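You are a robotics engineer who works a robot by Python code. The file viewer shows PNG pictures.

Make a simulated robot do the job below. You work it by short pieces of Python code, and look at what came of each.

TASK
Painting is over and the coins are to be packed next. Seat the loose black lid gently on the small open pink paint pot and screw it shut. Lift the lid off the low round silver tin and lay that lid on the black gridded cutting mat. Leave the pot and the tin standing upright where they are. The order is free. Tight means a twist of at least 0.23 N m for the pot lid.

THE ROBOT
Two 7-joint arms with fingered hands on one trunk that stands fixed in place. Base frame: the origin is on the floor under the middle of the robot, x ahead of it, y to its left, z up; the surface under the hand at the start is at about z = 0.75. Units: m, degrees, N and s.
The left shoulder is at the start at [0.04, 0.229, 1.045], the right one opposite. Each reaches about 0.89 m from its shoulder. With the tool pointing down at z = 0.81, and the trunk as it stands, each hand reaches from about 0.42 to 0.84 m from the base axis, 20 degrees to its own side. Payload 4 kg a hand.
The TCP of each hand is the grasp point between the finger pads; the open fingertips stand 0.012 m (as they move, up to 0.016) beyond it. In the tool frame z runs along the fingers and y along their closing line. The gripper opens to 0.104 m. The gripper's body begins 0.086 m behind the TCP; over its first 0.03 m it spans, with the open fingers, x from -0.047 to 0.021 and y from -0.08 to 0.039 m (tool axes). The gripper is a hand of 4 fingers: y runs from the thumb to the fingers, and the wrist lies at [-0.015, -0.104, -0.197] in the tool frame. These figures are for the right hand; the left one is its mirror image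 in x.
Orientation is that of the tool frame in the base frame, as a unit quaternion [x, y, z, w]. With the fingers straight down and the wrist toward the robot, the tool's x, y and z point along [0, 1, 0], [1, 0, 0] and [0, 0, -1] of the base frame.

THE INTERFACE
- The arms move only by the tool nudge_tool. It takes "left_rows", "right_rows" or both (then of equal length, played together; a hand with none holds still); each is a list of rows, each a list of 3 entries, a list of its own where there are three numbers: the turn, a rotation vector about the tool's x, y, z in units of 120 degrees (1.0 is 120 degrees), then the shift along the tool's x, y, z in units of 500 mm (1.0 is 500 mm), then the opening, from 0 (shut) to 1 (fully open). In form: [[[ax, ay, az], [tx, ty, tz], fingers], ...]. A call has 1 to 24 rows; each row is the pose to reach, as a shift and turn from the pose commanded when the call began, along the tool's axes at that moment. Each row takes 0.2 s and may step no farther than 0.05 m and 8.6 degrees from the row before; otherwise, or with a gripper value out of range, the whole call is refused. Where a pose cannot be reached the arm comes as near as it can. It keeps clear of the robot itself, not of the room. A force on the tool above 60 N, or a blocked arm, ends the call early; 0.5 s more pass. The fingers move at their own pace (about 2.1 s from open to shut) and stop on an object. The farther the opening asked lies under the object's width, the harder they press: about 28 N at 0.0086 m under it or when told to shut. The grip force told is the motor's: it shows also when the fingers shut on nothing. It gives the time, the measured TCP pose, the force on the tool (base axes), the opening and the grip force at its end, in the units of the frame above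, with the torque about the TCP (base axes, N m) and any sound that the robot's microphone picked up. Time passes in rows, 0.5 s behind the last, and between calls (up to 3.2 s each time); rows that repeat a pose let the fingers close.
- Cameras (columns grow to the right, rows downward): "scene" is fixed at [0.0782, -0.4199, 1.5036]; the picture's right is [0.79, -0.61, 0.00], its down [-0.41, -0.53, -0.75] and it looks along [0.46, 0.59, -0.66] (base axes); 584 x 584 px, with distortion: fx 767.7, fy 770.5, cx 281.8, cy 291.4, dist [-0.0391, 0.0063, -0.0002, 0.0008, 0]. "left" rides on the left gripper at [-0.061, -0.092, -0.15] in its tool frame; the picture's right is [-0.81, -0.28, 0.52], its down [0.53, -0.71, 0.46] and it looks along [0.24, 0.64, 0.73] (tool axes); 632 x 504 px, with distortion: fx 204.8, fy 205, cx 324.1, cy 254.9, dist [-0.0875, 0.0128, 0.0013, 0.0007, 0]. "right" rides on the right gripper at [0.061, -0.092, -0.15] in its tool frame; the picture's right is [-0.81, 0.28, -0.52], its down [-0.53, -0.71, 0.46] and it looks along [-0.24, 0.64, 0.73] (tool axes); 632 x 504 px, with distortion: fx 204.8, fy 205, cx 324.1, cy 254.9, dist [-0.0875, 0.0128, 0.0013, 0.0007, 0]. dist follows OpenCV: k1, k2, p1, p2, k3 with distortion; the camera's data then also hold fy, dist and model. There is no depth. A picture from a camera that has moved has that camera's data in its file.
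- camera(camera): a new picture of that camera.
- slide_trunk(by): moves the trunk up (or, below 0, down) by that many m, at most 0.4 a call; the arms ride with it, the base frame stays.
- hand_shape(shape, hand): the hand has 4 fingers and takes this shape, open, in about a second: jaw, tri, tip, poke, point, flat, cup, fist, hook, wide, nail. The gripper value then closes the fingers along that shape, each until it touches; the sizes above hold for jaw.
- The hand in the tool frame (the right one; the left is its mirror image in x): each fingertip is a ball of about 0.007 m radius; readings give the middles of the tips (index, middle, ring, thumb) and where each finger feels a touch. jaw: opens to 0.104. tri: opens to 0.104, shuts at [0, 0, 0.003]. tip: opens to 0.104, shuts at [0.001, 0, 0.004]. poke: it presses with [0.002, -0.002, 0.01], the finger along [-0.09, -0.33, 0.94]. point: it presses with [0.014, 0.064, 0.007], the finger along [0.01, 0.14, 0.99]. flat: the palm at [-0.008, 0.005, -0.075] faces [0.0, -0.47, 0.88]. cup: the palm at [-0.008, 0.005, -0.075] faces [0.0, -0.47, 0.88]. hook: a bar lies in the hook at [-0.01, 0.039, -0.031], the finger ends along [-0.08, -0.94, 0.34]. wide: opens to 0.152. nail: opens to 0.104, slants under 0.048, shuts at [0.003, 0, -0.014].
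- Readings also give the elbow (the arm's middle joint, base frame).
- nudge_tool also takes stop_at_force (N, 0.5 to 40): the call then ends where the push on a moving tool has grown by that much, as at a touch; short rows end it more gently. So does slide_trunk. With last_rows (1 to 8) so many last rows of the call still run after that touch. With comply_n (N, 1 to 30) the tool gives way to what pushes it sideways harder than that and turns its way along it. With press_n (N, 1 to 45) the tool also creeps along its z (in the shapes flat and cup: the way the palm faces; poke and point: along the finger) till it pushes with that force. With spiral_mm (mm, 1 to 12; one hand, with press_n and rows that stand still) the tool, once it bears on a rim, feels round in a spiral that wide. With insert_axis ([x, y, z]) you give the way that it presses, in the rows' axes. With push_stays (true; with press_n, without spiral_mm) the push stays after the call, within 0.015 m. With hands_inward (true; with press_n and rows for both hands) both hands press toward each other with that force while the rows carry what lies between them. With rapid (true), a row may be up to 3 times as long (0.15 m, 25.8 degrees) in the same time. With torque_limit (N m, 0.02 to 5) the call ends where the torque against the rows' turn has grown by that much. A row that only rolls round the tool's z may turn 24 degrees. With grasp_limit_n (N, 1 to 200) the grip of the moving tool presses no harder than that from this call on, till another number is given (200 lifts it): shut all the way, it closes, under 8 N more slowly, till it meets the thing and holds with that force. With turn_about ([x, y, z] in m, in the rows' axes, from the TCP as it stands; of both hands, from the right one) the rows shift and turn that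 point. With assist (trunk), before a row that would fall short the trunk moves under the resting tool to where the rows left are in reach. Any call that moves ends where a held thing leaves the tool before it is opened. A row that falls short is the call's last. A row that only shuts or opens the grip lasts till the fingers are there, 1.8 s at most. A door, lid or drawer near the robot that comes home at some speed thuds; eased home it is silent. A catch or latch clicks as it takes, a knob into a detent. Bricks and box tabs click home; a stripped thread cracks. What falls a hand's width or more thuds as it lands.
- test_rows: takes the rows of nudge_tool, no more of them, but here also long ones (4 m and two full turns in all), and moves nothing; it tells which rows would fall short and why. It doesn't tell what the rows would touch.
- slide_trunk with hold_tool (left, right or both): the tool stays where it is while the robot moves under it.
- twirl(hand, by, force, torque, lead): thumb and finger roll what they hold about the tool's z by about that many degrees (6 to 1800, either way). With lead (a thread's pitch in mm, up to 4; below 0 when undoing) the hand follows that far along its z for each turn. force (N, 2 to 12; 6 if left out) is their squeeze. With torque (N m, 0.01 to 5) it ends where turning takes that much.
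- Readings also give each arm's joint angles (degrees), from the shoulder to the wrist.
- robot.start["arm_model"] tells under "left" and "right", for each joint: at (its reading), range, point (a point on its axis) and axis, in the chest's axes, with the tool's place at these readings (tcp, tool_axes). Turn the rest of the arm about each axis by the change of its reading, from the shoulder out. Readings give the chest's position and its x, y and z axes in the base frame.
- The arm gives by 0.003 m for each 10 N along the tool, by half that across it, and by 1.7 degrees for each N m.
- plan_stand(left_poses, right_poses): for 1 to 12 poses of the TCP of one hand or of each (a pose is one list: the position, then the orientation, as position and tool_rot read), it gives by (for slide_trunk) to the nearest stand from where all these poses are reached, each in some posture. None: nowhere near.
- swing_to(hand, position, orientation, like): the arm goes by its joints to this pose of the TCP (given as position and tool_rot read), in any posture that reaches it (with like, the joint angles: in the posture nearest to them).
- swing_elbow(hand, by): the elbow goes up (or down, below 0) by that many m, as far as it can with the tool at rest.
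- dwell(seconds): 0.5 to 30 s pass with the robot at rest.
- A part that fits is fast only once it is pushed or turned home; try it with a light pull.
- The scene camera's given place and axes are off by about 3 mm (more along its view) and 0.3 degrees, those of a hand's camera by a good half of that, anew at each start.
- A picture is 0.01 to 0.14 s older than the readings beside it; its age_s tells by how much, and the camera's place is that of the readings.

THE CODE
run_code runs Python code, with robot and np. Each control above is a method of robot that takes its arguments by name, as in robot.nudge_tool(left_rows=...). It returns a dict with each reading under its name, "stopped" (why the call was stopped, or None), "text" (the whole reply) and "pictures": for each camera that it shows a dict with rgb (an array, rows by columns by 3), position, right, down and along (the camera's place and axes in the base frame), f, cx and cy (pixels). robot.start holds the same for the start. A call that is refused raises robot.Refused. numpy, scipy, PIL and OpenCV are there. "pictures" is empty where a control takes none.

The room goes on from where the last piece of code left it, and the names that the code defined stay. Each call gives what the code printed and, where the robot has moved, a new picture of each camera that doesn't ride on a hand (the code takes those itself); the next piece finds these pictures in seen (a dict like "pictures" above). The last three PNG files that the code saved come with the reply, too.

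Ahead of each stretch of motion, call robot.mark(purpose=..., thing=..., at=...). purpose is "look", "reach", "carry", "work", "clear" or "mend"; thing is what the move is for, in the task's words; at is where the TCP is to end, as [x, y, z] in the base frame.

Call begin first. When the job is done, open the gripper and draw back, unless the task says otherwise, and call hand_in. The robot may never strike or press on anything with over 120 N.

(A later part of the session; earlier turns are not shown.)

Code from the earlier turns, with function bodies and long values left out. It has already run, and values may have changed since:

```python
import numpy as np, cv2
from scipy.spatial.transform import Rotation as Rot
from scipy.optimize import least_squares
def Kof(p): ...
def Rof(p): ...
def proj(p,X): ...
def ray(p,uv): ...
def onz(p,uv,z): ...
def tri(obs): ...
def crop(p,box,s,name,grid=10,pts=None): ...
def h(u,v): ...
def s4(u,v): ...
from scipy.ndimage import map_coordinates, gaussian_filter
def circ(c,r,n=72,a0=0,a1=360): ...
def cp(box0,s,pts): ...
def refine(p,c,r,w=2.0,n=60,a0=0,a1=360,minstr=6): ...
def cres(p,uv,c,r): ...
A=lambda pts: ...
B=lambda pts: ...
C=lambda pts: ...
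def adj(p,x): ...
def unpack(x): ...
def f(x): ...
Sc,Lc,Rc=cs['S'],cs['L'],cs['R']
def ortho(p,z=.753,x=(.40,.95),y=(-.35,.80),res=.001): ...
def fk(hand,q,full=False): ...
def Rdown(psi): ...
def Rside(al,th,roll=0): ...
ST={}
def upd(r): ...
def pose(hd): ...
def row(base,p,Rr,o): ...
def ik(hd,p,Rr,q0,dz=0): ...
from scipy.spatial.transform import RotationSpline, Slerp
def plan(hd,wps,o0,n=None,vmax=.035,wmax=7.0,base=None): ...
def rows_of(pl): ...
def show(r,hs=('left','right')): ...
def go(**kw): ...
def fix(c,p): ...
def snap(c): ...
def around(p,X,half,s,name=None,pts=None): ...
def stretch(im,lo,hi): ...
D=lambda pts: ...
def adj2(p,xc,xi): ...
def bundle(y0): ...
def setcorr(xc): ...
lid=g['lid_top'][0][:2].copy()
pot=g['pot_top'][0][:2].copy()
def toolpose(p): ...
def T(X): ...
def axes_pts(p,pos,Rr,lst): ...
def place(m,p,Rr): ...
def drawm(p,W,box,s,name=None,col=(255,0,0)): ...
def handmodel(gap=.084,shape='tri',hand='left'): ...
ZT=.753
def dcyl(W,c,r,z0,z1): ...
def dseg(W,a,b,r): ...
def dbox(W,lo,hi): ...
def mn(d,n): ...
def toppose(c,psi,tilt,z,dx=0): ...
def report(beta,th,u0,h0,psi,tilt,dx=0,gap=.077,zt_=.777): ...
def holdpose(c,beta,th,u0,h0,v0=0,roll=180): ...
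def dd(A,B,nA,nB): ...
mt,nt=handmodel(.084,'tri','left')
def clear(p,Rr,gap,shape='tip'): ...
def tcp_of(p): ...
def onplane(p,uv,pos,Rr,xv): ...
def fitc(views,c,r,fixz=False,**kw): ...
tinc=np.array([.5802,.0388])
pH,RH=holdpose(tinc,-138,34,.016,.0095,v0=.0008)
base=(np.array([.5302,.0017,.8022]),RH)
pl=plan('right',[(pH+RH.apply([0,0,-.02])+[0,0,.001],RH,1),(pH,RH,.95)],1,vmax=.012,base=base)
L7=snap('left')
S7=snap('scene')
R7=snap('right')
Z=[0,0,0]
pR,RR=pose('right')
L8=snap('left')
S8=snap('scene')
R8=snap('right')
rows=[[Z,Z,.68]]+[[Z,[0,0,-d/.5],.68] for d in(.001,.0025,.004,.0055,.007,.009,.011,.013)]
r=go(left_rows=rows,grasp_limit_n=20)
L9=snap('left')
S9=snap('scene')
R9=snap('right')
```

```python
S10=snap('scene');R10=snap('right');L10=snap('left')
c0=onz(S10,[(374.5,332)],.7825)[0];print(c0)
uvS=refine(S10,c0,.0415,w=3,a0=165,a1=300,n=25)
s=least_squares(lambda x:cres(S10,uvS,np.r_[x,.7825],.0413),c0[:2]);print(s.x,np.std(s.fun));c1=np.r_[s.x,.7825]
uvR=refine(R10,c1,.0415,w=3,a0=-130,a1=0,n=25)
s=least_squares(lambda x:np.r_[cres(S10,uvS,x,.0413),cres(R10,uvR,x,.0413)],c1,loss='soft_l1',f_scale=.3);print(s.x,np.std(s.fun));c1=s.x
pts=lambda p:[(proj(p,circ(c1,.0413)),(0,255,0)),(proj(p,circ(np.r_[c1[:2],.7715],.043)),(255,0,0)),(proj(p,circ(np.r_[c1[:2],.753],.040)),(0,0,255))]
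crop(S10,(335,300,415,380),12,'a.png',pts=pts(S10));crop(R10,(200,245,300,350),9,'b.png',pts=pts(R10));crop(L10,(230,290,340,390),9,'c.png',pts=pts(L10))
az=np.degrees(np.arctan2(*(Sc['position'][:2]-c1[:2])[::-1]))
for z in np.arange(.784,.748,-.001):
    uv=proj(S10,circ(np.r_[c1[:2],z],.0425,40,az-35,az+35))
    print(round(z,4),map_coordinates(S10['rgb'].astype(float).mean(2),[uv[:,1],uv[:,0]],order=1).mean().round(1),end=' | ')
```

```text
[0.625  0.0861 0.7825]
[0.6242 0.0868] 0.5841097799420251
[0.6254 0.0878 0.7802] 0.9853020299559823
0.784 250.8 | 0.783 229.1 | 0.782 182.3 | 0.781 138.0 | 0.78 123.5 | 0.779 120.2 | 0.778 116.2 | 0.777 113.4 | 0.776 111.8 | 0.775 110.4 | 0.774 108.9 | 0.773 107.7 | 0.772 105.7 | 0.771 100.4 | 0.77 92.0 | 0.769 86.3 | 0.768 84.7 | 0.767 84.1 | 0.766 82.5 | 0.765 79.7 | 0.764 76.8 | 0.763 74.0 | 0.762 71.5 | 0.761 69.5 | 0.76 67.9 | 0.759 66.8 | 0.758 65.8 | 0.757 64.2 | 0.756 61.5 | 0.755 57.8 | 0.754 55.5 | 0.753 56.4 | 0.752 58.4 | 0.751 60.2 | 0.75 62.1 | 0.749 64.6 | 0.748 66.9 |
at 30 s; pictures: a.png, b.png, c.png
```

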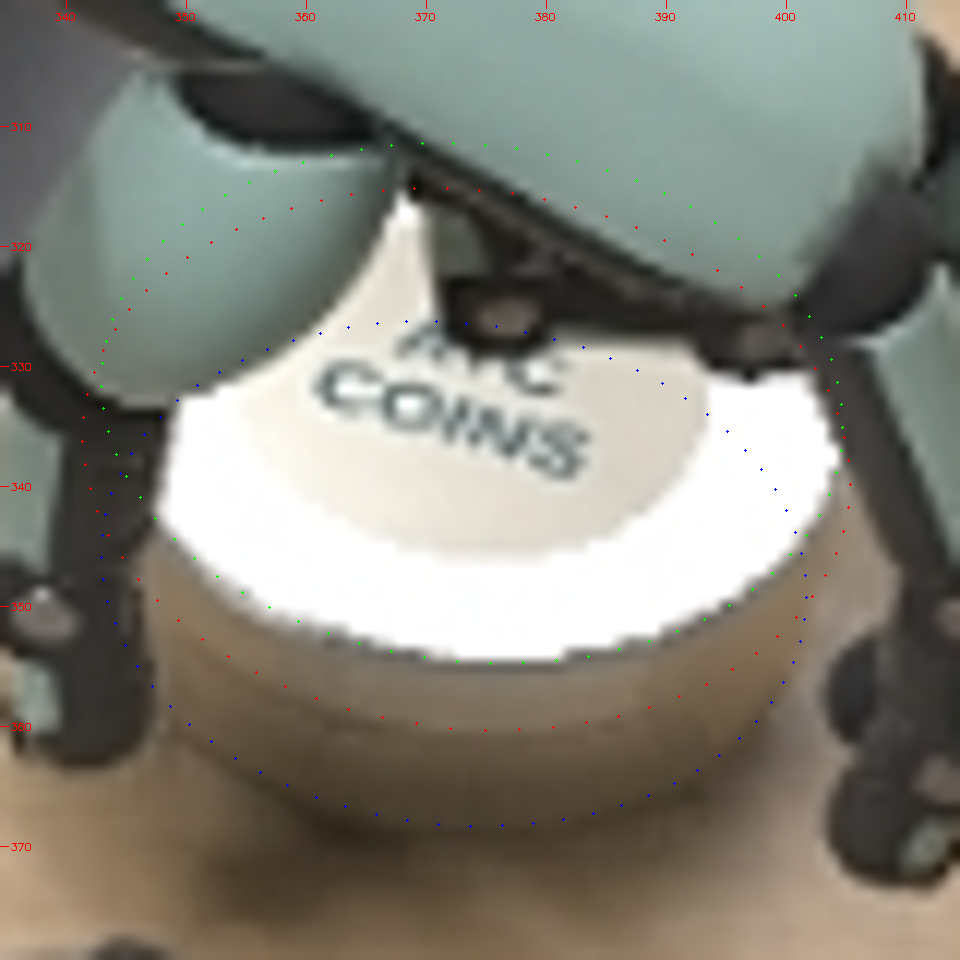

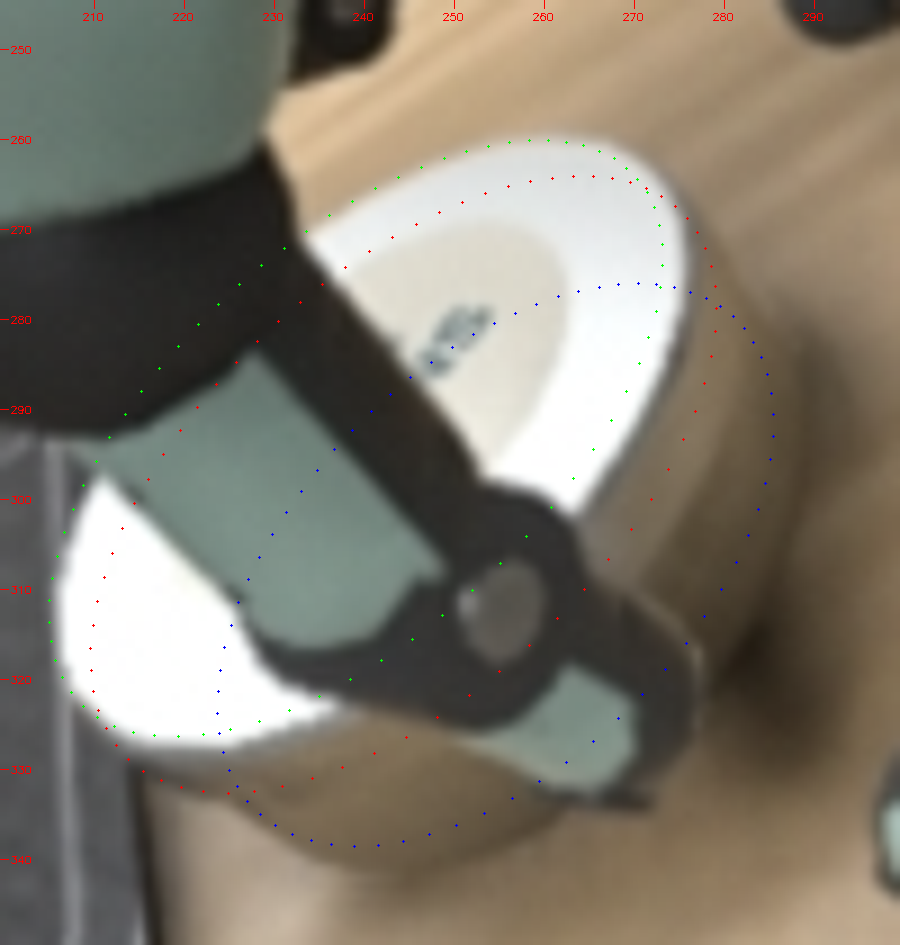

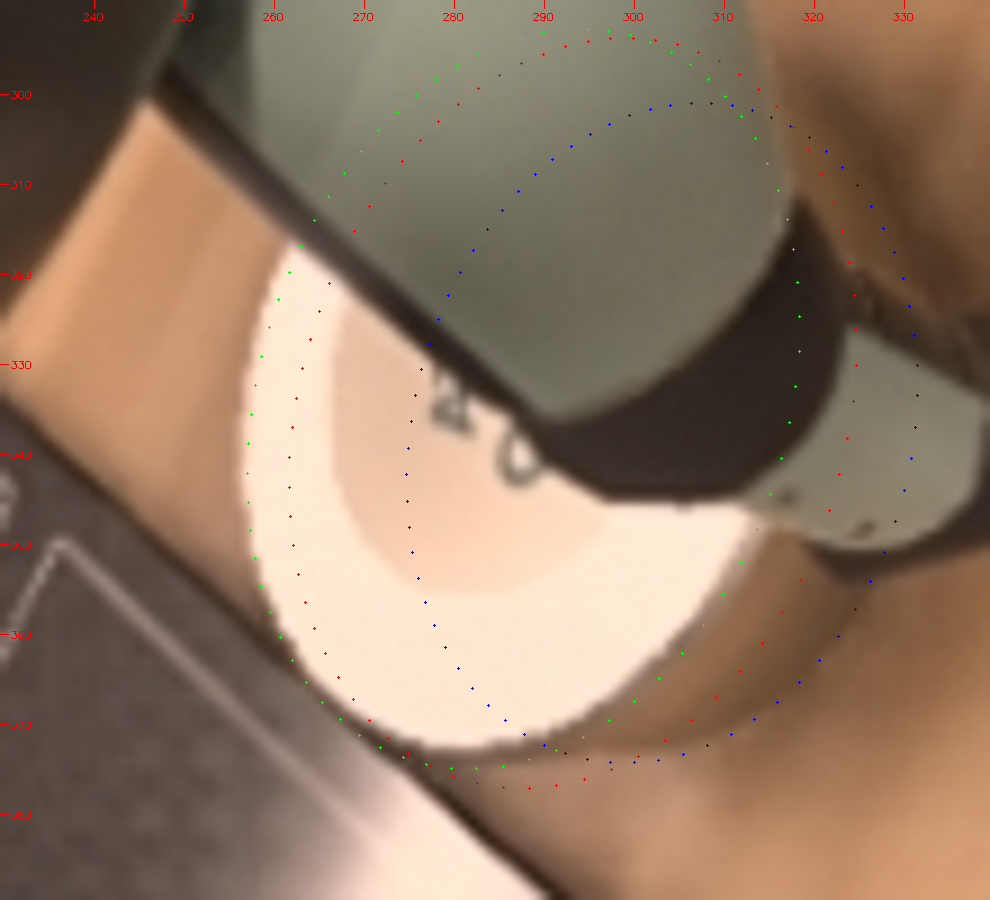

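```python
tin0=np.array([.5805,.0393]);tin1=np.array([.6240,.0864])
def azi(p,a,b):
    X=onz(p,[a,b],.7825);d=X[1]-X[0];return np.degrees(np.arctan2(d[1],d[0]))
print('text az',azi(Sc,(362.5,362),(380,376.5)),azi(S10,(361.5,331.5),(383,338)))
def airhold(c,zb,al,th,h0=.0085,u0=0):
    Rr=Rside(al,th,180);u=-np.array([np.cos(np.radians(al)),np.sin(np.radians(al)),0])
    return np.r_[c,zb+h0]+u0*u-Rr.apply([0,-.0015,.0045]),Rr
bl,br=pose('left'),pose('right');q0=np.array(ST['right_joint angles'])
for zb in(.89,.92):
  for al in(42,55,70):
    p,Rr=airhold(tin0,zb,al,-25)
    q,e=ik('right',p,Rr,q0);pts=fk('right',q,True)[2]
    mh,nh=handmodel(.08,'tip','right');H=place(mh,p,Rr)
    t=robot.test_rows(right_rows=[row(br,p+Rr.apply([0,0,-.06]),Rr,1),row(br,p,Rr,1)])['text'].split('\n')[0]
    k=~np.isin(nh,['th0','ix0'])
    print(zb,al,q.round(0),round(e,1),'elb',pts[3],'table',mn(dbox(H,[.428,-1,.7],[1,1,ZT]),nh),'pot',mn(dcyl(H,pot,.025,ZT,.808),nh),'tin',mn(dcyl(H,tin0,.04,zb,zb+.03)[k],nh[k]),t)
```

```text
text az -88.95841628432811 -61.88119271823717
0.89 42 [  2. -18. -23. 104. -90. -15. 172.] 7.6 elb [ 0.0794 -0.1083  0.7229] table (16.3, 'wr') pot (46.1, 'p1') tin (3.0, 'th1') right hand would fall short: row 1, 2 (row 1: the arm would meet the robot's body; short by 0.024 m and 12.0 degrees; another posture of the arm reaches the last pose; with assist the robot looks for a place from which the rows are in reach)
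0.89 55 [  4. -13. -20. 104. -46.  -3. 140.] 0.0 elb [ 0.0948 -0.1423  0.7143] table (10.3, 'wr') pot (38.9, 'p1') tin (3.0, 'th1') right hand would fall short: row 1, 2 (row 1: the arm would meet the robot's body; short by 0.015 m and 8.0 degrees; another posture of the arm reaches the last pose; with assist the robot looks for a place from which the rows are in reach)
0.89 70 [ 14.   5. -29. 103. -21.  -3. 138.] 0.0 elb [ 0.1492 -0.2461  0.7168] table (0.9, 'wr') pot (14.0, 'fl') tin (3.0, 'th1') every row is in reach
0.92 42 [  8. -10. -31. 106. -83. -27. 172.] 0.2 elb [ 0.1155 -0.1513  0.7161] table (43.5, 'wr') pot (63.6, 'p2') tin (3.0, 'th1') right hand would fall short: row 1, 2 (row 1: the arm would meet the robot's body; short by 0.018 m and 7.0 degrees; another posture of the arm reaches the last pose; with assist the robot looks for a place from which the rows are in reach)
0.92 55 [  9.  -6. -27. 108. -54. -14. 153.] 0.0 elb [ 0.1231 -0.1795  0.7125] table (37.4, 'wr') pot (56.4, 'p2') tin (3.0, 'th1') right hand would fall short: row 1, 2 (row 1: the arm would meet the robot's body; short by 0.003 m and 1.0 degrees; another posture of the arm reaches the last pose; with assist the robot looks for a place from which the rows are in reach)
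0.92 70 [ 17.   8. -31. 106. -25.  -9. 145.] 0.0 elb [ 0.167  -0.2596  0.7242] table (30.9, 'wr') pot (26.3, 'fl') tin (3.0, 'th1') every row is in reach
at 30 s; pictures: scene
```

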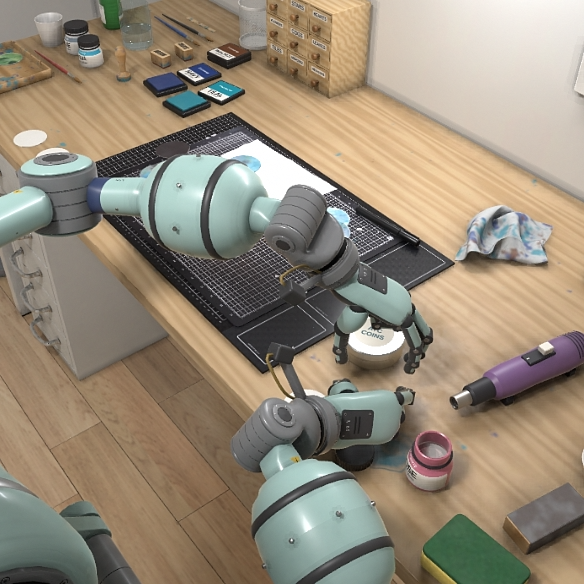

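```python
def airposes(Bc,al,th,tau,psi,h0=.0085,hl=.0220):
    zh=np.array([np.cos(np.radians(al)),np.sin(np.radians(al)),0])
    Tl=Rot.from_rotvec(np.cross([0,0,1.],zh)*np.radians(tau));n=Tl.apply([0,0,1.])
    RRr=Rside(al,th,180);RLl=Tl*Rdown(psi)
    return (Bc+n*hl-RLl.apply([0,-.001,.0045]),RLl),(Bc+n*h0-RRr.apply([0,-.0015,.0045]),RRr),Tl
for Bc,al,th,tau in(((.59,.045,.84),45,3,30),((.59,.045,.86),45,3,30),((.59,.045,.84),50,3,30),((.60,.05,.83),45,5,32)):
    Bc=np.array(Bc);(pl_,Rl_),(pr_,Rr_),Tl=airposes(Bc,al,th,tau,-10)
    q,e=ik('right',pr_,Rr_,q0);ql,el=ik('left',pl_,Rl_,np.array(ST['left_joint angles']))
    mh,nh=handmodel(.08,'tip','right');H=place(mh,pr_,Rr_);Tt=place(mt,pl_,Rl_)
    Hl=H.copy();Hl[:,:3]=Tl.inv().apply(H[:,:3]-Bc);k=~np.isin(nh,['th0','ix0'])
    t=robot.test_rows(left_rows=[row(bl,pl_,Rl_,1)]*2,right_rows=[row(br,pr_+Rr_.apply([0,0,-.06]),Rr_,1),row(br,pr_,Rr_,1)])['text'].split('\n')[0]
    print(Bc,al,q.round(0),round(e,1),ql.round(0),'table',mn(dbox(H,[.428,-1,.7],[1,1,ZT]),nh),'pot',mn(dcyl(H,pot,.025,ZT,.808),nh),'tin',mn(dcyl(Hl,np.zeros(2),.04,0,.03)[k],nh[k]),'md',mn(dcyl(Hl,np.zeros(2),.04,0,.03)[np.char.startswith(nh,'md')],nh[np.char.startswith(nh,'md')]),'skirt',mn(dcyl(Hl,np.zeros(2),.043,.0175,.03),nh),'hands',dd(H,Tt,nh,nt),t)
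```

```text
[0.59  0.045 0.84 ] 45 [ 31.  16. -59. 110. -39. -63. 154.] 0.0 [ 77.  31. -66.  86.  80. -76.  49.] table (46.5, 'fl') pot (35.3, 'p2') tin (2.9, 'th1') md (8.6, 'md1') skirt (2.0, 'ix0') hands (10.6, 'th0', 'th0') every row is in reach
[0.59  0.045 0.86 ] 45 [ 35.  16. -60. 112. -36. -66. 153.] 0.0 [ 79.  30. -65.  85.  81. -78.  49.] table (66.4, 'fl') pot (43.3, 'p2') tin (2.9, 'th1') md (8.6, 'md1') skirt (2.0, 'ix0') hands (10.6, 'th0', 'th0') every row is in reach
[0.59  0.045 0.84 ] 50 [ 32.  18. -58. 111. -35. -57. 153.] 0.0 [ 76.  32. -65.  88.  79. -73.  50.] table (46.1, 'wr') pot (31.4, 'p2') tin (2.9, 'th1') md (8.6, 'md1') skirt (2.0, 'ix0') hands (7.7, 'ix0', 'ix0') every row is in reach
[0.6  0.05 0.83] 45 [ 33.  15. -60. 107. -37. -63. 154.] 0.0 [ 76.  30. -65.  82.  81. -75.  46.] table (41.8, 'wr') pot (39.4, 'p2') tin (2.9, 'th1') md (8.6, 'md1') skirt (2.0, 'ix0') hands (10.6, 'th0', 'th0') every row is in reach
at 30 s; pictures: scene
```

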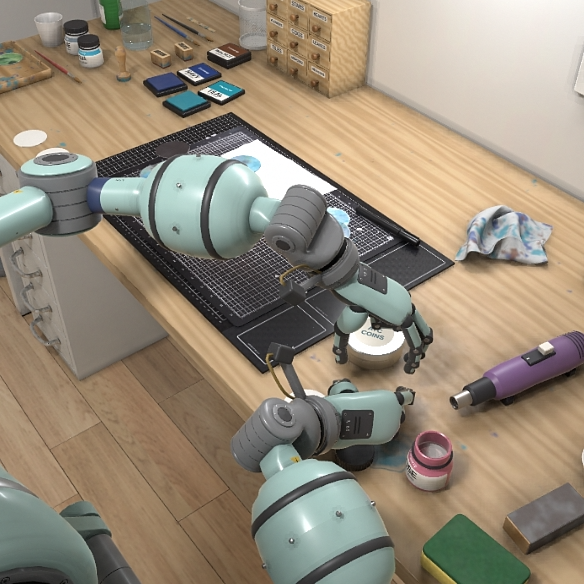

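```python
Rg=Rdown(-10);pg=np.r_[tin1,.7798]-Rg.apply([0,-.001,0])
robot.mark(purpose='mend',thing='lid of the low round silver tin, gripped again after the tin slipped',at=[float(v) for v in pg])
b=(np.array([.5804,.0399,.7960]),Rdown(-43.2))
pl=plan('left',[(np.array([.592,.053,.808]),Rdown(-33),.9),(np.r_[pg[:2],.805],Rg,1),(pg,Rg,1)],.68,vmax=.016,wmax=6,base=b)
H=place(handmodel(.055,'tip','right')[0],*pose('right'))
for p,Rr,o in pl[0]:
    m_,n_=handmodel(o*.102);W=place(m_,p,Rr);print(p,round(o,2),mn(dcyl(W,tin1,.043,ZT,.783),n_),dd(H,W,nh,n_)[0] if len(H)==len(nh) else '')
```

```text
[0.5822 0.042  0.7987] 0.72 (18.3, 'md0') 
[0.5868 0.0472 0.8049] 0.81 (17.9, 'md0') 
[0.5932 0.0543 0.808 ] 0.9 (16.9, 'md0') 
[0.6022 0.0636 0.8078] 0.93 (14.4, 'md0') 
[0.6123 0.0737 0.8073] 0.95 (13.8, 'md0') 
[0.6208 0.0821 0.8065] 0.97 (14.8, 'md0') 
[0.6249 0.0862 0.8052] 1.0 (16.3, 'md0') 
[0.625  0.0862 0.7965] 1.0 (10.5, 'ix0') 
[0.625  0.0862 0.784 ] 1.0 (7.1, 'th0') 
[0.625  0.0862 0.7798] 1.0 (6.0, 'th0')
at 30 s; pictures: none, as the robot has not moved
```

```python
r=go(left_rows=rows_of(pl));show(r,['left'])
L11=snap('left');S11=snap('scene');R11=snap('right')
print(tcp_of(L11)[0])
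c1=np.r_[tin1,.7825]
for v in[(S11,dict(a0=165,a1=330,n=30)),(L11,dict(a0=-160,a1=30,n=30))]: print(fitc([v],c1,.0415,fixz=True,w=2.5))
crop(S11,(315,280,435,390),8,'a.png',pts=pts(S11));crop(L11,(270,220,400,380),6,'b.png',pts=pts(L11));crop(R11,(180,230,320,370),7,'c.png',pts=pts(R11));
```

```text
t 32.2 stopped None
left [0.6242, 0.0857, 0.7807] psi -10.3 z [ 0.0041 -0.0018 -1.    ] F [0.0, 0.1, 0.5] M [-0.02, 0.0, -0.02] gap 0.1013 grip 0.0
   tips [[-0.0086, 0.0591, 0.0037], [0.0091, 0.059, 0.0038], [0.0255, -0.0072, -0.0549], [-0.0006, -0.0588, 0.0023]] q [72.2, 31.4, -74.6, 96.3, 45.4, -74.0, 54.1] elb [0.3337, 0.3796, 0.9535]
   left joints allow a turn about the tool's z of [110.0, -120.0]
[0.6246 0.084  0.7781]
(array([0.623 , 0.0882, 0.0426, 0.7825]), [29], np.float64(0.76))
(array([0.624 , 0.084 , 0.0408, 0.7825]), [25], np.float64(0.56))
Traceback (most recent call last):
  File "code29", line 7, in <module>
    crop(S11,(315,280,435,390),8,'a.png',pts=pts(S11));crop(L11,(270,220,400,380),6,'b.png',pts=pts(L11));crop(R11,(180,230,320,370),7,'c.png',pts=pts(R11));
                                             ~~~^^^^^
TypeError: 'numpy.ndarray' object is not callable
at 32 s; pictures: scene
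```

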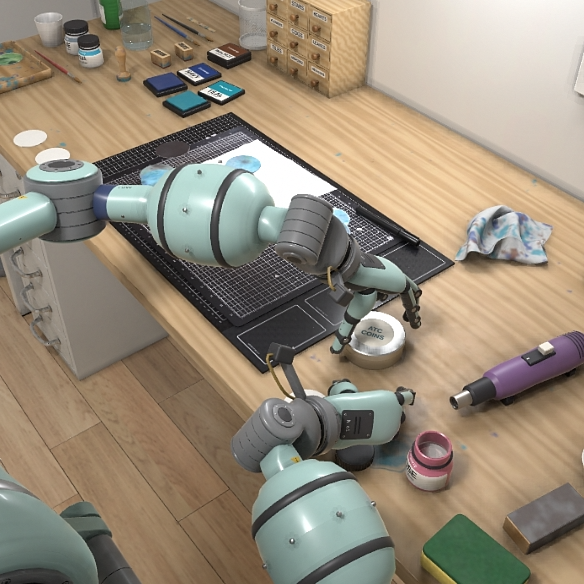

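```python
def tinpts(p,c,Rr=Rot.identity()):
    # c: middle of the tin's bottom
    return [(proj(p,c+Rr.apply(circ([0,0,z],rr))),col) for z,rr,col in((.0295,.0413,(0,255,0)),(.0175,.043,(255,0,0)),(0,.040,(0,0,255)))]
cb=np.r_[tin1,ZT]
crop(S11,(315,280,435,390),8,'a.png',pts=tinpts(S11,cb));crop(L11,(270,220,400,380),6,'b.png',pts=tinpts(L11,cb));crop(R11,(180,230,320,370),7,'c.png',pts=tinpts(R11,cb));
```

```text
at 32 s; pictures: a.png, b.png, c.png
```

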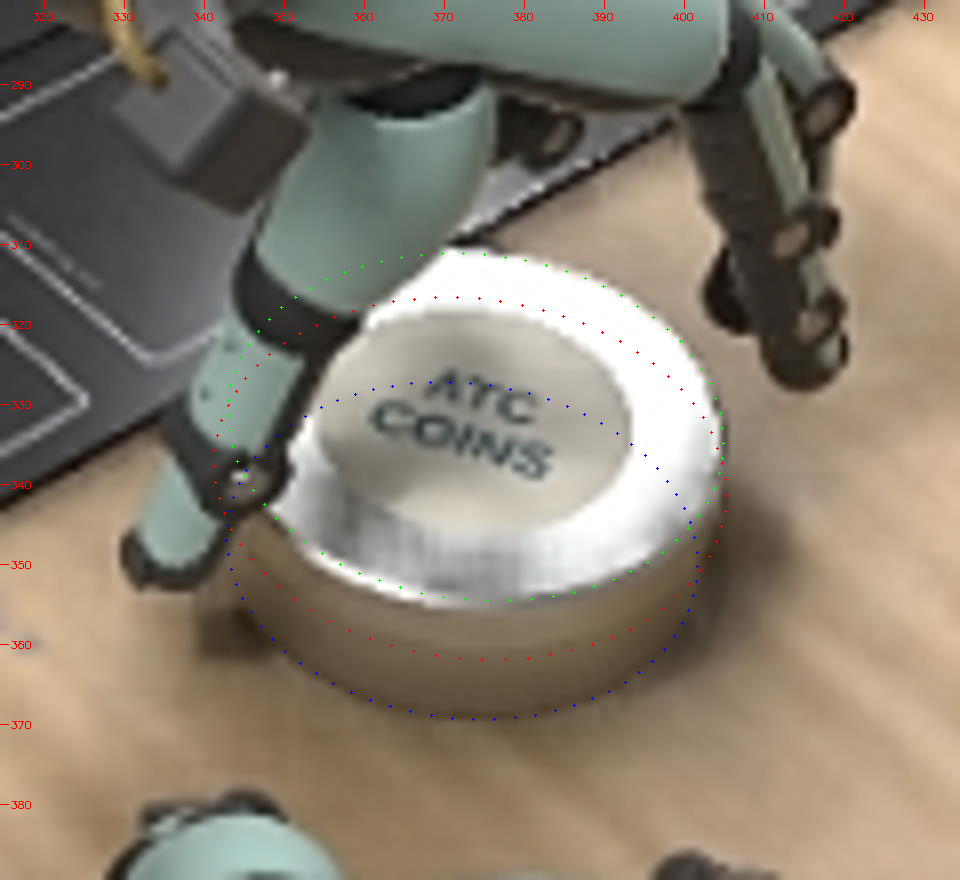

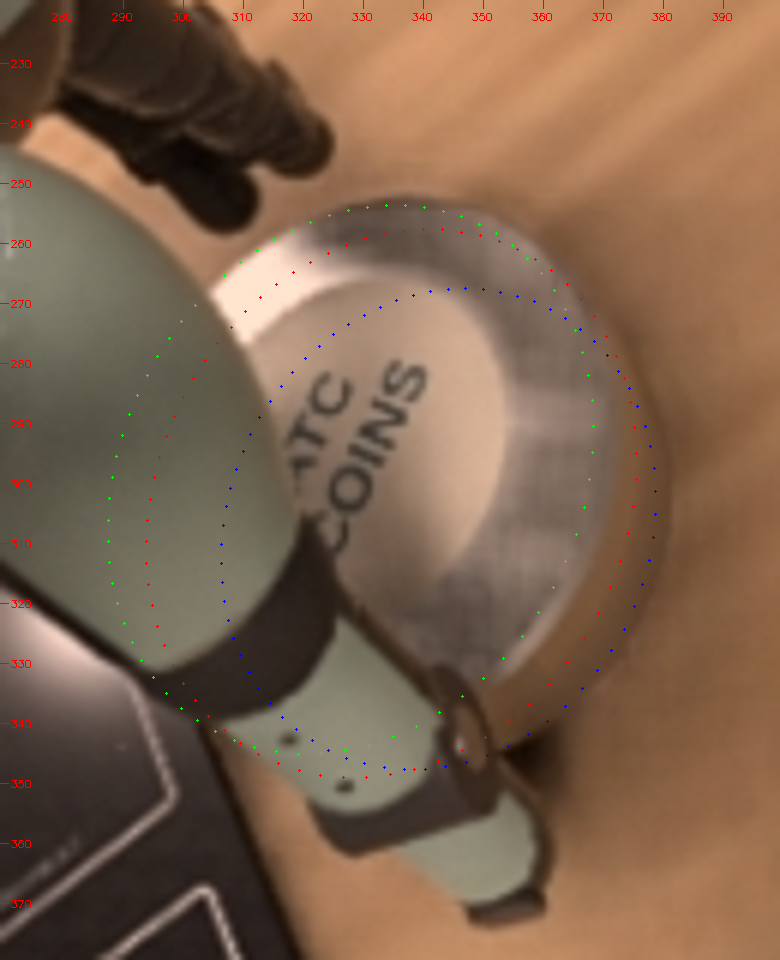

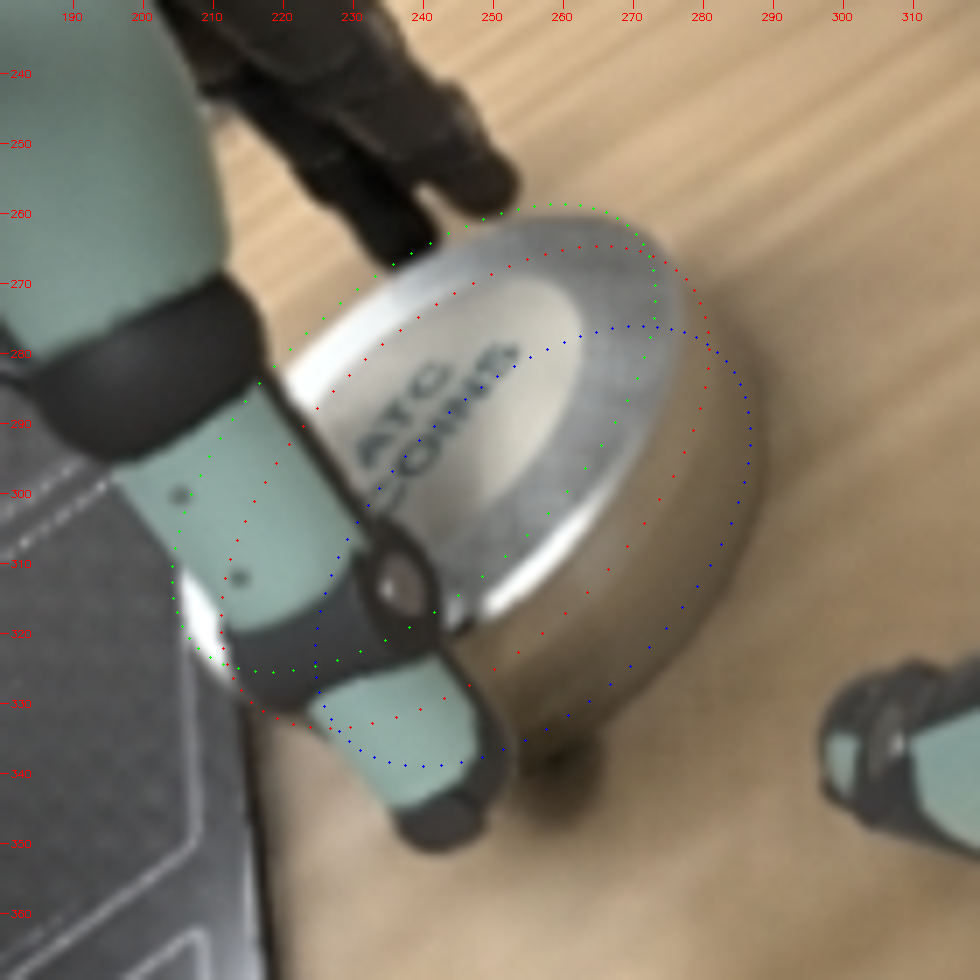

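```python
rows=[[Z,[-.0005/.5,0,.001/.5],.88],[Z,[-.0005/.5,0,.001/.5],.66],[Z,[-.0005/.5,0,.001/.5],.66]]
r=go(left_rows=rows,grasp_limit_n=26);show(r,['left'])
L12=snap('left');S12=snap('scene');R12=snap('right')
print(tcp_of(L12)[0])
crop(S12,(315,280,435,390),8,'a.png',pts=tinpts(S12,cb));crop(L12,(270,220,400,380),6,'b.png',pts=tinpts(L12,cb));crop(R12,(180,230,320,370),7,'c.png');
```

```text
t 33.5 stopped None
left [0.6245, 0.0857, 0.7792] psi -10.3 z [ 0.0026 -0.0031 -1.    ] F [0.0, -0.1, 0.9] M [-0.03, 0.01, -0.02] gap 0.0862 grip 25.9
   tips [[-0.0093, 0.0461, 0.0039], [0.0082, 0.0467, 0.0043], [0.0252, -0.007, -0.0576], [-0.0004, -0.0485, 0.0044]] q [72.1, 31.2, -74.6, 96.1, 45.3, -73.8, 54.0] elb [0.3373, 0.3803, 0.9512]
   left_mean force [0.11, -0.05, 0.3]
   left_touch [[-0.0084, 0.042, 0.0039], [0.0078, 0.0433, 0.0043], None, [0.0013, -0.0436, 0.0]]
   right_mean force [0.13, -0.02, 0.43]
   left joints allow a turn about the tool's z of [110.0, -120.0]
[0.6244 0.0848 0.7784]
at 33 s; pictures: scene, a.png, b.png, c.png
```

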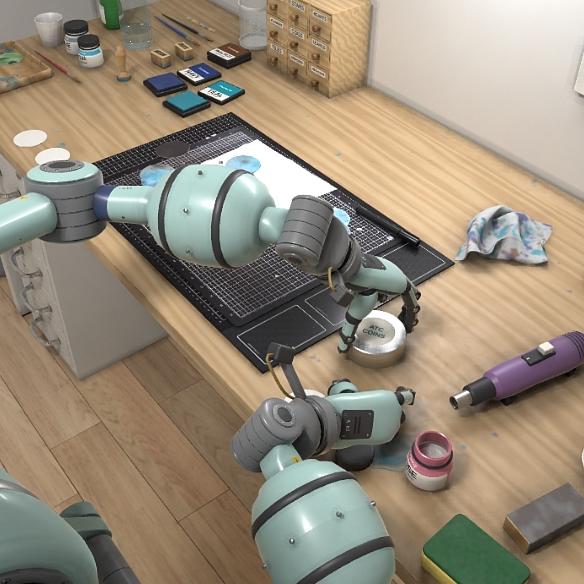

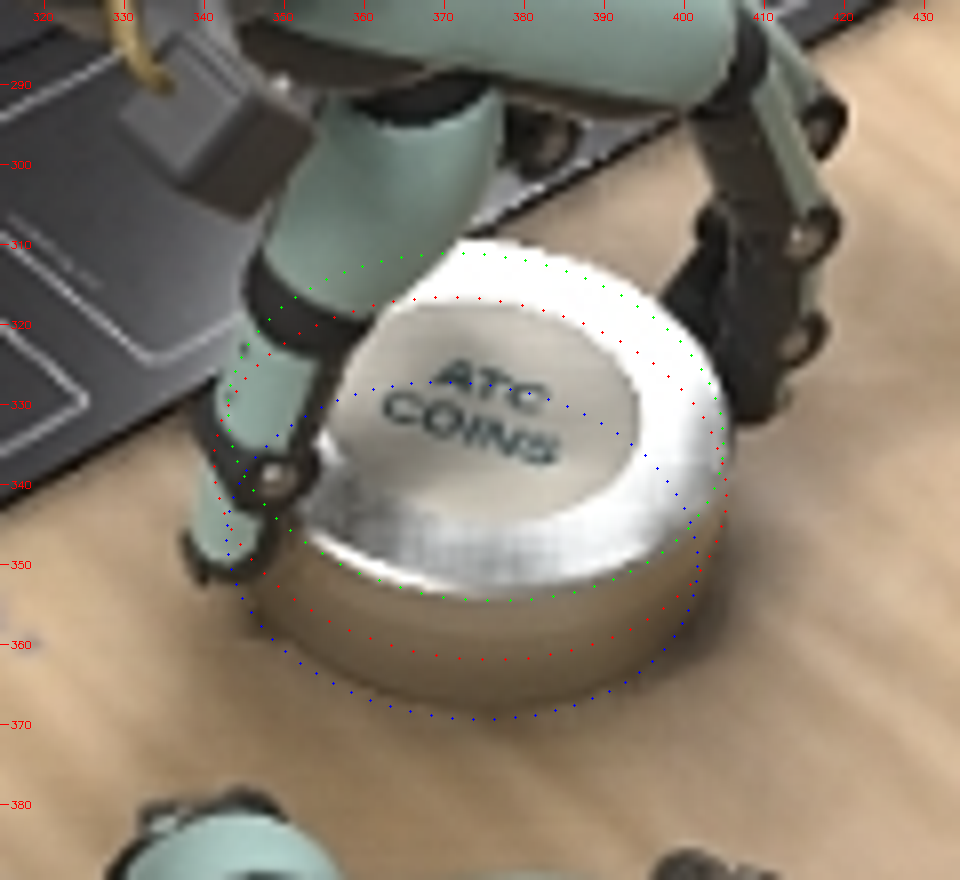

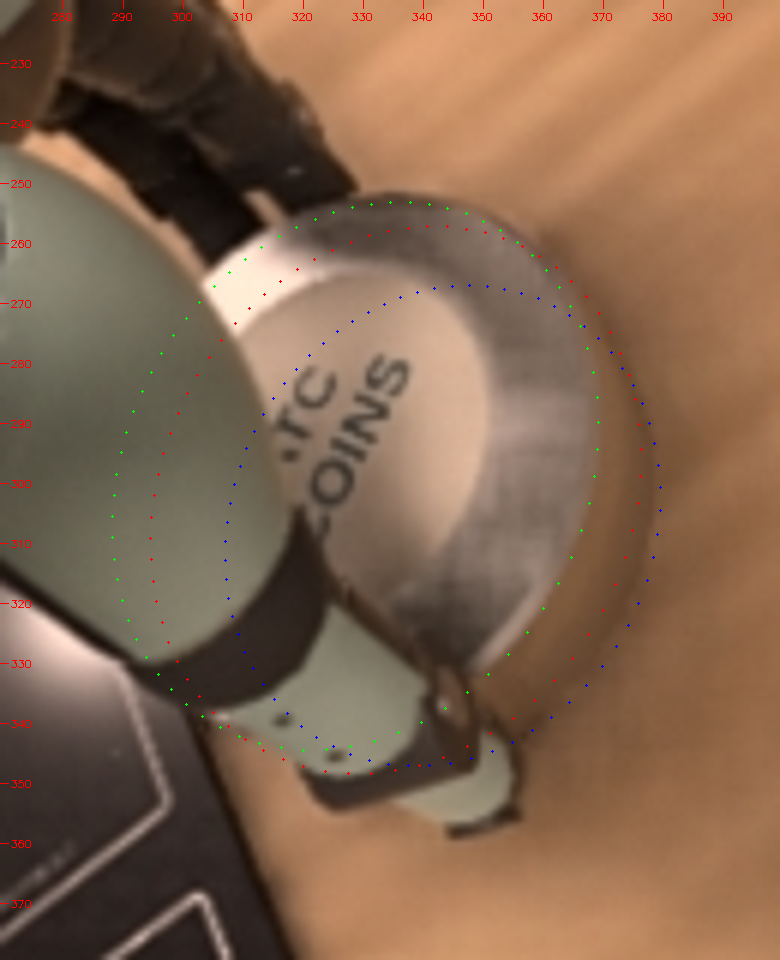

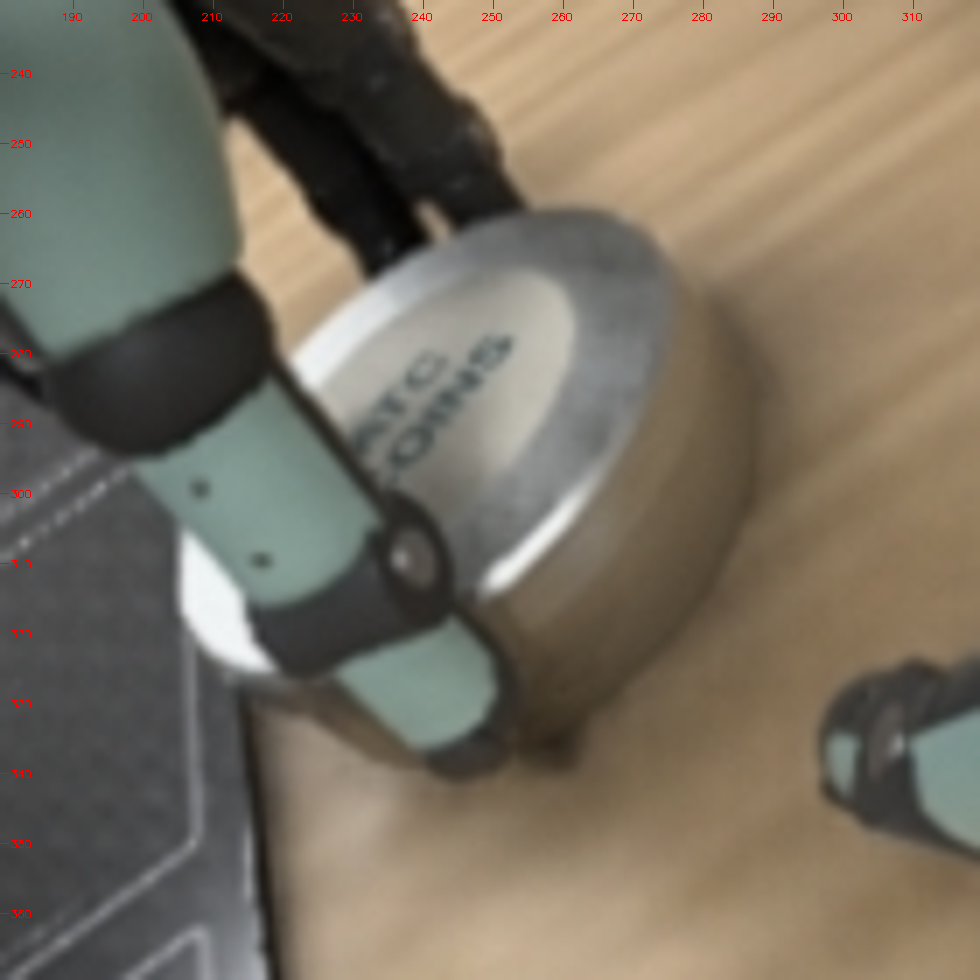

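```python
tinT=np.array([.001,0,.0258])   # tin bottom middle in the left tool
Bc=np.array([.60,.05,.825]);al,thw,tau=45,5,30
(_,RLa),(pRa,RRa),Tl=airposes(Bc,al,thw,tau,-10)
pLa=Bc-RLa.apply(tinT);nax=Tl.apply([0,0,1.])
bl=(np.array([.6245,.0853,.7788]),Rdown(-10.2));br=(np.array([.5660,.0256,.7630]),RH)
N=10
plL=plan('left',[(bl[0]+[0,0,.03],bl[1]*Rot.from_rotvec((bl[1].inv()*RLa).as_rotvec()*.2),.66),(pLa,RLa,.66)],.66,n=N,base=bl)
pre=pRa+RRa.apply([0,0,-.055])
plR=plan('right',[(br[0]+[-.006,-.006,.035],Slerp([0,1],Rot.concatenate([RH,RRa]))(.25),.85),(pre,RRa,1)],.55,n=N,base=br)
for (a,Ra,_),(b_,Rb,o) in zip(plL[0],plR[0]):
    mh,nh=handmodel(o*.1,'tip','right');H=place(mh,b_,Rb);W=place(mt,a,Ra)
    Hl=H.copy();Hl[:,:3]=Ra.inv().apply(H[:,:3]-a)-tinT
    print(a,b_,'table',mn(dbox(H,[.428,-1,.7],[1,1,ZT]),nh),'pot',mn(dcyl(H,pot,.025,ZT,.808),nh),'blid',mn(dcyl(H,lid,.0235,ZT,.764),nh),'tin',mn(dcyl(Hl,np.zeros(2),.043,-.03,0),nh),'hands',dd(H,W,nh,nt),'tinlow',round((a+Ra.apply(tinT+circ([0,0,0],.04)))[:,2].min(),3))
print(robot.test_rows(left_rows=rows_of(plL),right_rows=rows_of(plR))['text'].split('\n')[0])
```

```text
[0.6245 0.0853 0.7857] [0.5647 0.0245 0.7695] table (7.9, 'th0') pot (20.0, 'rg2') blid (10.9, 'rg0') tin (39.0, 'th0') hands (40.6, 'th0', 'th0') tinlow 0.759
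[0.6245 0.0853 0.8015] [0.5617 0.022  0.7846] table (21.1, 'rg1') pot (18.0, 'rg2') blid (18.9, 'rg0') tin (44.0, 'th0') hands (44.5, 'th0', 'th0') tinlow 0.773
[0.6244 0.0851 0.8137] [0.56   0.0194 0.7989] table (32.4, 'rg1') pot (15.9, 'rg2') blid (27.2, 'rg0') tin (48.3, 'th0') hands (47.6, 'th0', 'th0') tinlow 0.783
[0.6235 0.0836 0.8231] [0.56   0.0173 0.809 ] table (39.5, 'rg1') pot (14.6, 'rg2') blid (33.3, 'rg0') tin (47.2, 'th0') hands (48.1, 'th0', 'th0') tinlow 0.79
[0.6219 0.0807 0.8314] [0.5601 0.0152 0.8182] table (45.8, 'rg1') pot (14.1, 'rg2') blid (39.0, 'rg0') tin (45.2, 'th0') hands (47.1, 'th0', 'th0') tinlow 0.796
[0.6195 0.0765 0.8383] [0.5603 0.0134 0.8262] table (50.8, 'rg1') pot (13.6, 'rg2') blid (41.8, 'p2') tin (42.2, 'th0') hands (44.8, 'th0', 'th0') tinlow 0.801
[0.6164 0.0712 0.8435] [0.5607 0.0119 0.8324] table (51.6, 'p2') pot (12.5, 'rg2') blid (42.2, 'p2') tin (38.4, 'th0') hands (41.3, 'th0', 'th0') tinlow 0.804
[0.6128 0.0648 0.8468] [0.5613 0.0107 0.8363] table (49.6, 'p2') pot (10.2, 'rg2') blid (40.1, 'p2') tin (34.0, 'th0') hands (37.0, 'th0', 'th0') tinlow 0.805
[0.61   0.0599 0.8477] [0.5619 0.0102 0.8375] table (46.8, 'p2') pot (7.8, 'rg2') blid (37.1, 'p2') tin (30.4, 'ix0') hands (33.8, 'th0', 'th0') tinlow 0.805
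[0.609  0.0582 0.8478] [0.5622 0.01   0.8375] table (45.5, 'p2') pot (6.9, 'rg2') blid (35.7, 'p2') tin (28.8, 'ix0') hands (32.8, 'th0', 'th0') tinlow 0.805
every row is in reach
at 33 s; pictures: scene
```

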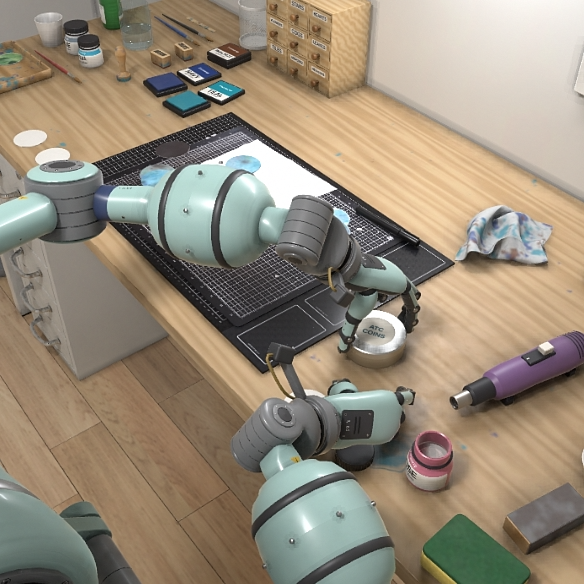

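```python
Bc=np.array([.60,.072,.835])
(_,RLa),(pRa,RRa),Tl=airposes(Bc,al,thw,tau,-10)
pLa=Bc-RLa.apply(tinT);nax=Tl.apply([0,0,1.])
plL=plan('left',[(bl[0]+[0,0,.03],bl[1]*Rot.from_rotvec((bl[1].inv()*RLa).as_rotvec()*.2),.66),(pLa,RLa,.66)],.66,n=N,base=bl)
pre=pRa+RRa.apply([0,0,-.042])
plR=plan('right',[(br[0]+[-.003,.004,.035],Slerp([0,1],Rot.concatenate([RH,RRa]))(.25),.85),(pre,RRa,1)],.55,n=N,base=br)
worst={}
for (a,Ra,_),(b_,Rb,o) in zip(plL[0],plR[0]):
    mh,nh=handmodel(o*.1,'tip','right');H=place(mh,b_,Rb);W=place(mt,a,Ra)
    Hl=H.copy();Hl[:,:3]=Ra.inv().apply(H[:,:3]-a)-tinT
    for k,v in(('pot',mn(dcyl(H,pot,.025,ZT,.808),nh)),('tin',mn(dcyl(Hl,np.zeros(2),.043,-.03,0),nh)),('hands',dd(H,W,nh,nt))): worst[k]=min(worst.get(k,999),v[0])
print(worst)
assert min(worst.values())>12
robot.mark(purpose='mend',thing='low round silver tin, lifted so the other hand can hold its body across the middle',at=[float(v) for v in pLa])
r=go(left_rows=rows_of(plL),right_rows=rows_of(plR));show(r);print(pLa,pre)
L13=snap('left');S13=snap('scene');R13=snap('right')
print(tcp_of(L13)[0],tcp_of(R13)[0])
around(S13,Bc,70,7,'a.png',pts=tinpts(S13,Bc,Tl));around(L13,Bc,90,5,'b.png',pts=tinpts(L13,Bc,Tl));around(R13,Bc,75,6,'c.png',pts=tinpts(R13,Bc,Tl));
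```

```text
{'pot': 21.5, 'tin': 20.0, 'hands': 23.8}
t 35.9 stopped None
left [0.6089, 0.081, 0.8594] psi -13.6 z [-0.3476 -0.3552 -0.8678] F [-0.3, -0.4, -0.5] M [0.02, 0.0, 0.03] gap 0.0852 grip 26.0
   tips [[-0.0093, 0.0461, 0.0039], [0.0082, 0.0467, 0.0043], [0.0243, -0.0049, -0.0653], [-0.0004, -0.0485, 0.0044]] q [73.5, 31.8, -60.5, 84.9, 77.6, -78.0, 44.8] elb [0.3361, 0.387, 0.9667]
right [0.5706, 0.0414, 0.8466] psi -44.8 z [ 0.7017  0.7069 -0.0892] F [-0.1, 0.0, -0.4] M [-0.02, -0.03, 0.01] gap 0.0981 grip 0.0
   tips [[0.0002, 0.0578, 0.0042], [-0.009, -0.0041, -0.0467], [-0.024, -0.0074, -0.0549], [-0.0001, -0.0608, 0.0014]] q [35.1, 18.9, -64.5, 113.7, -36.7, -68.5, 155.4] elb [0.2433, -0.313, 0.7725]
   left_touch [[-0.0083, 0.0425, 0.0044], [0.0081, 0.0429, 0.0033], None, [0.0013, -0.044, -0.0001]]
   left joints allow a turn about the tool's z of [90.0, -100.0]
   right joints allow a turn about the tool's z of [90.0, -340.0]
[0.609  0.0802 0.8578] [0.5713 0.0412 0.8464]
[0.6084 0.0799 0.8577] [0.5732 0.0432 0.8472]
at 36 s; pictures: scene, a.png, b.png, c.png
```

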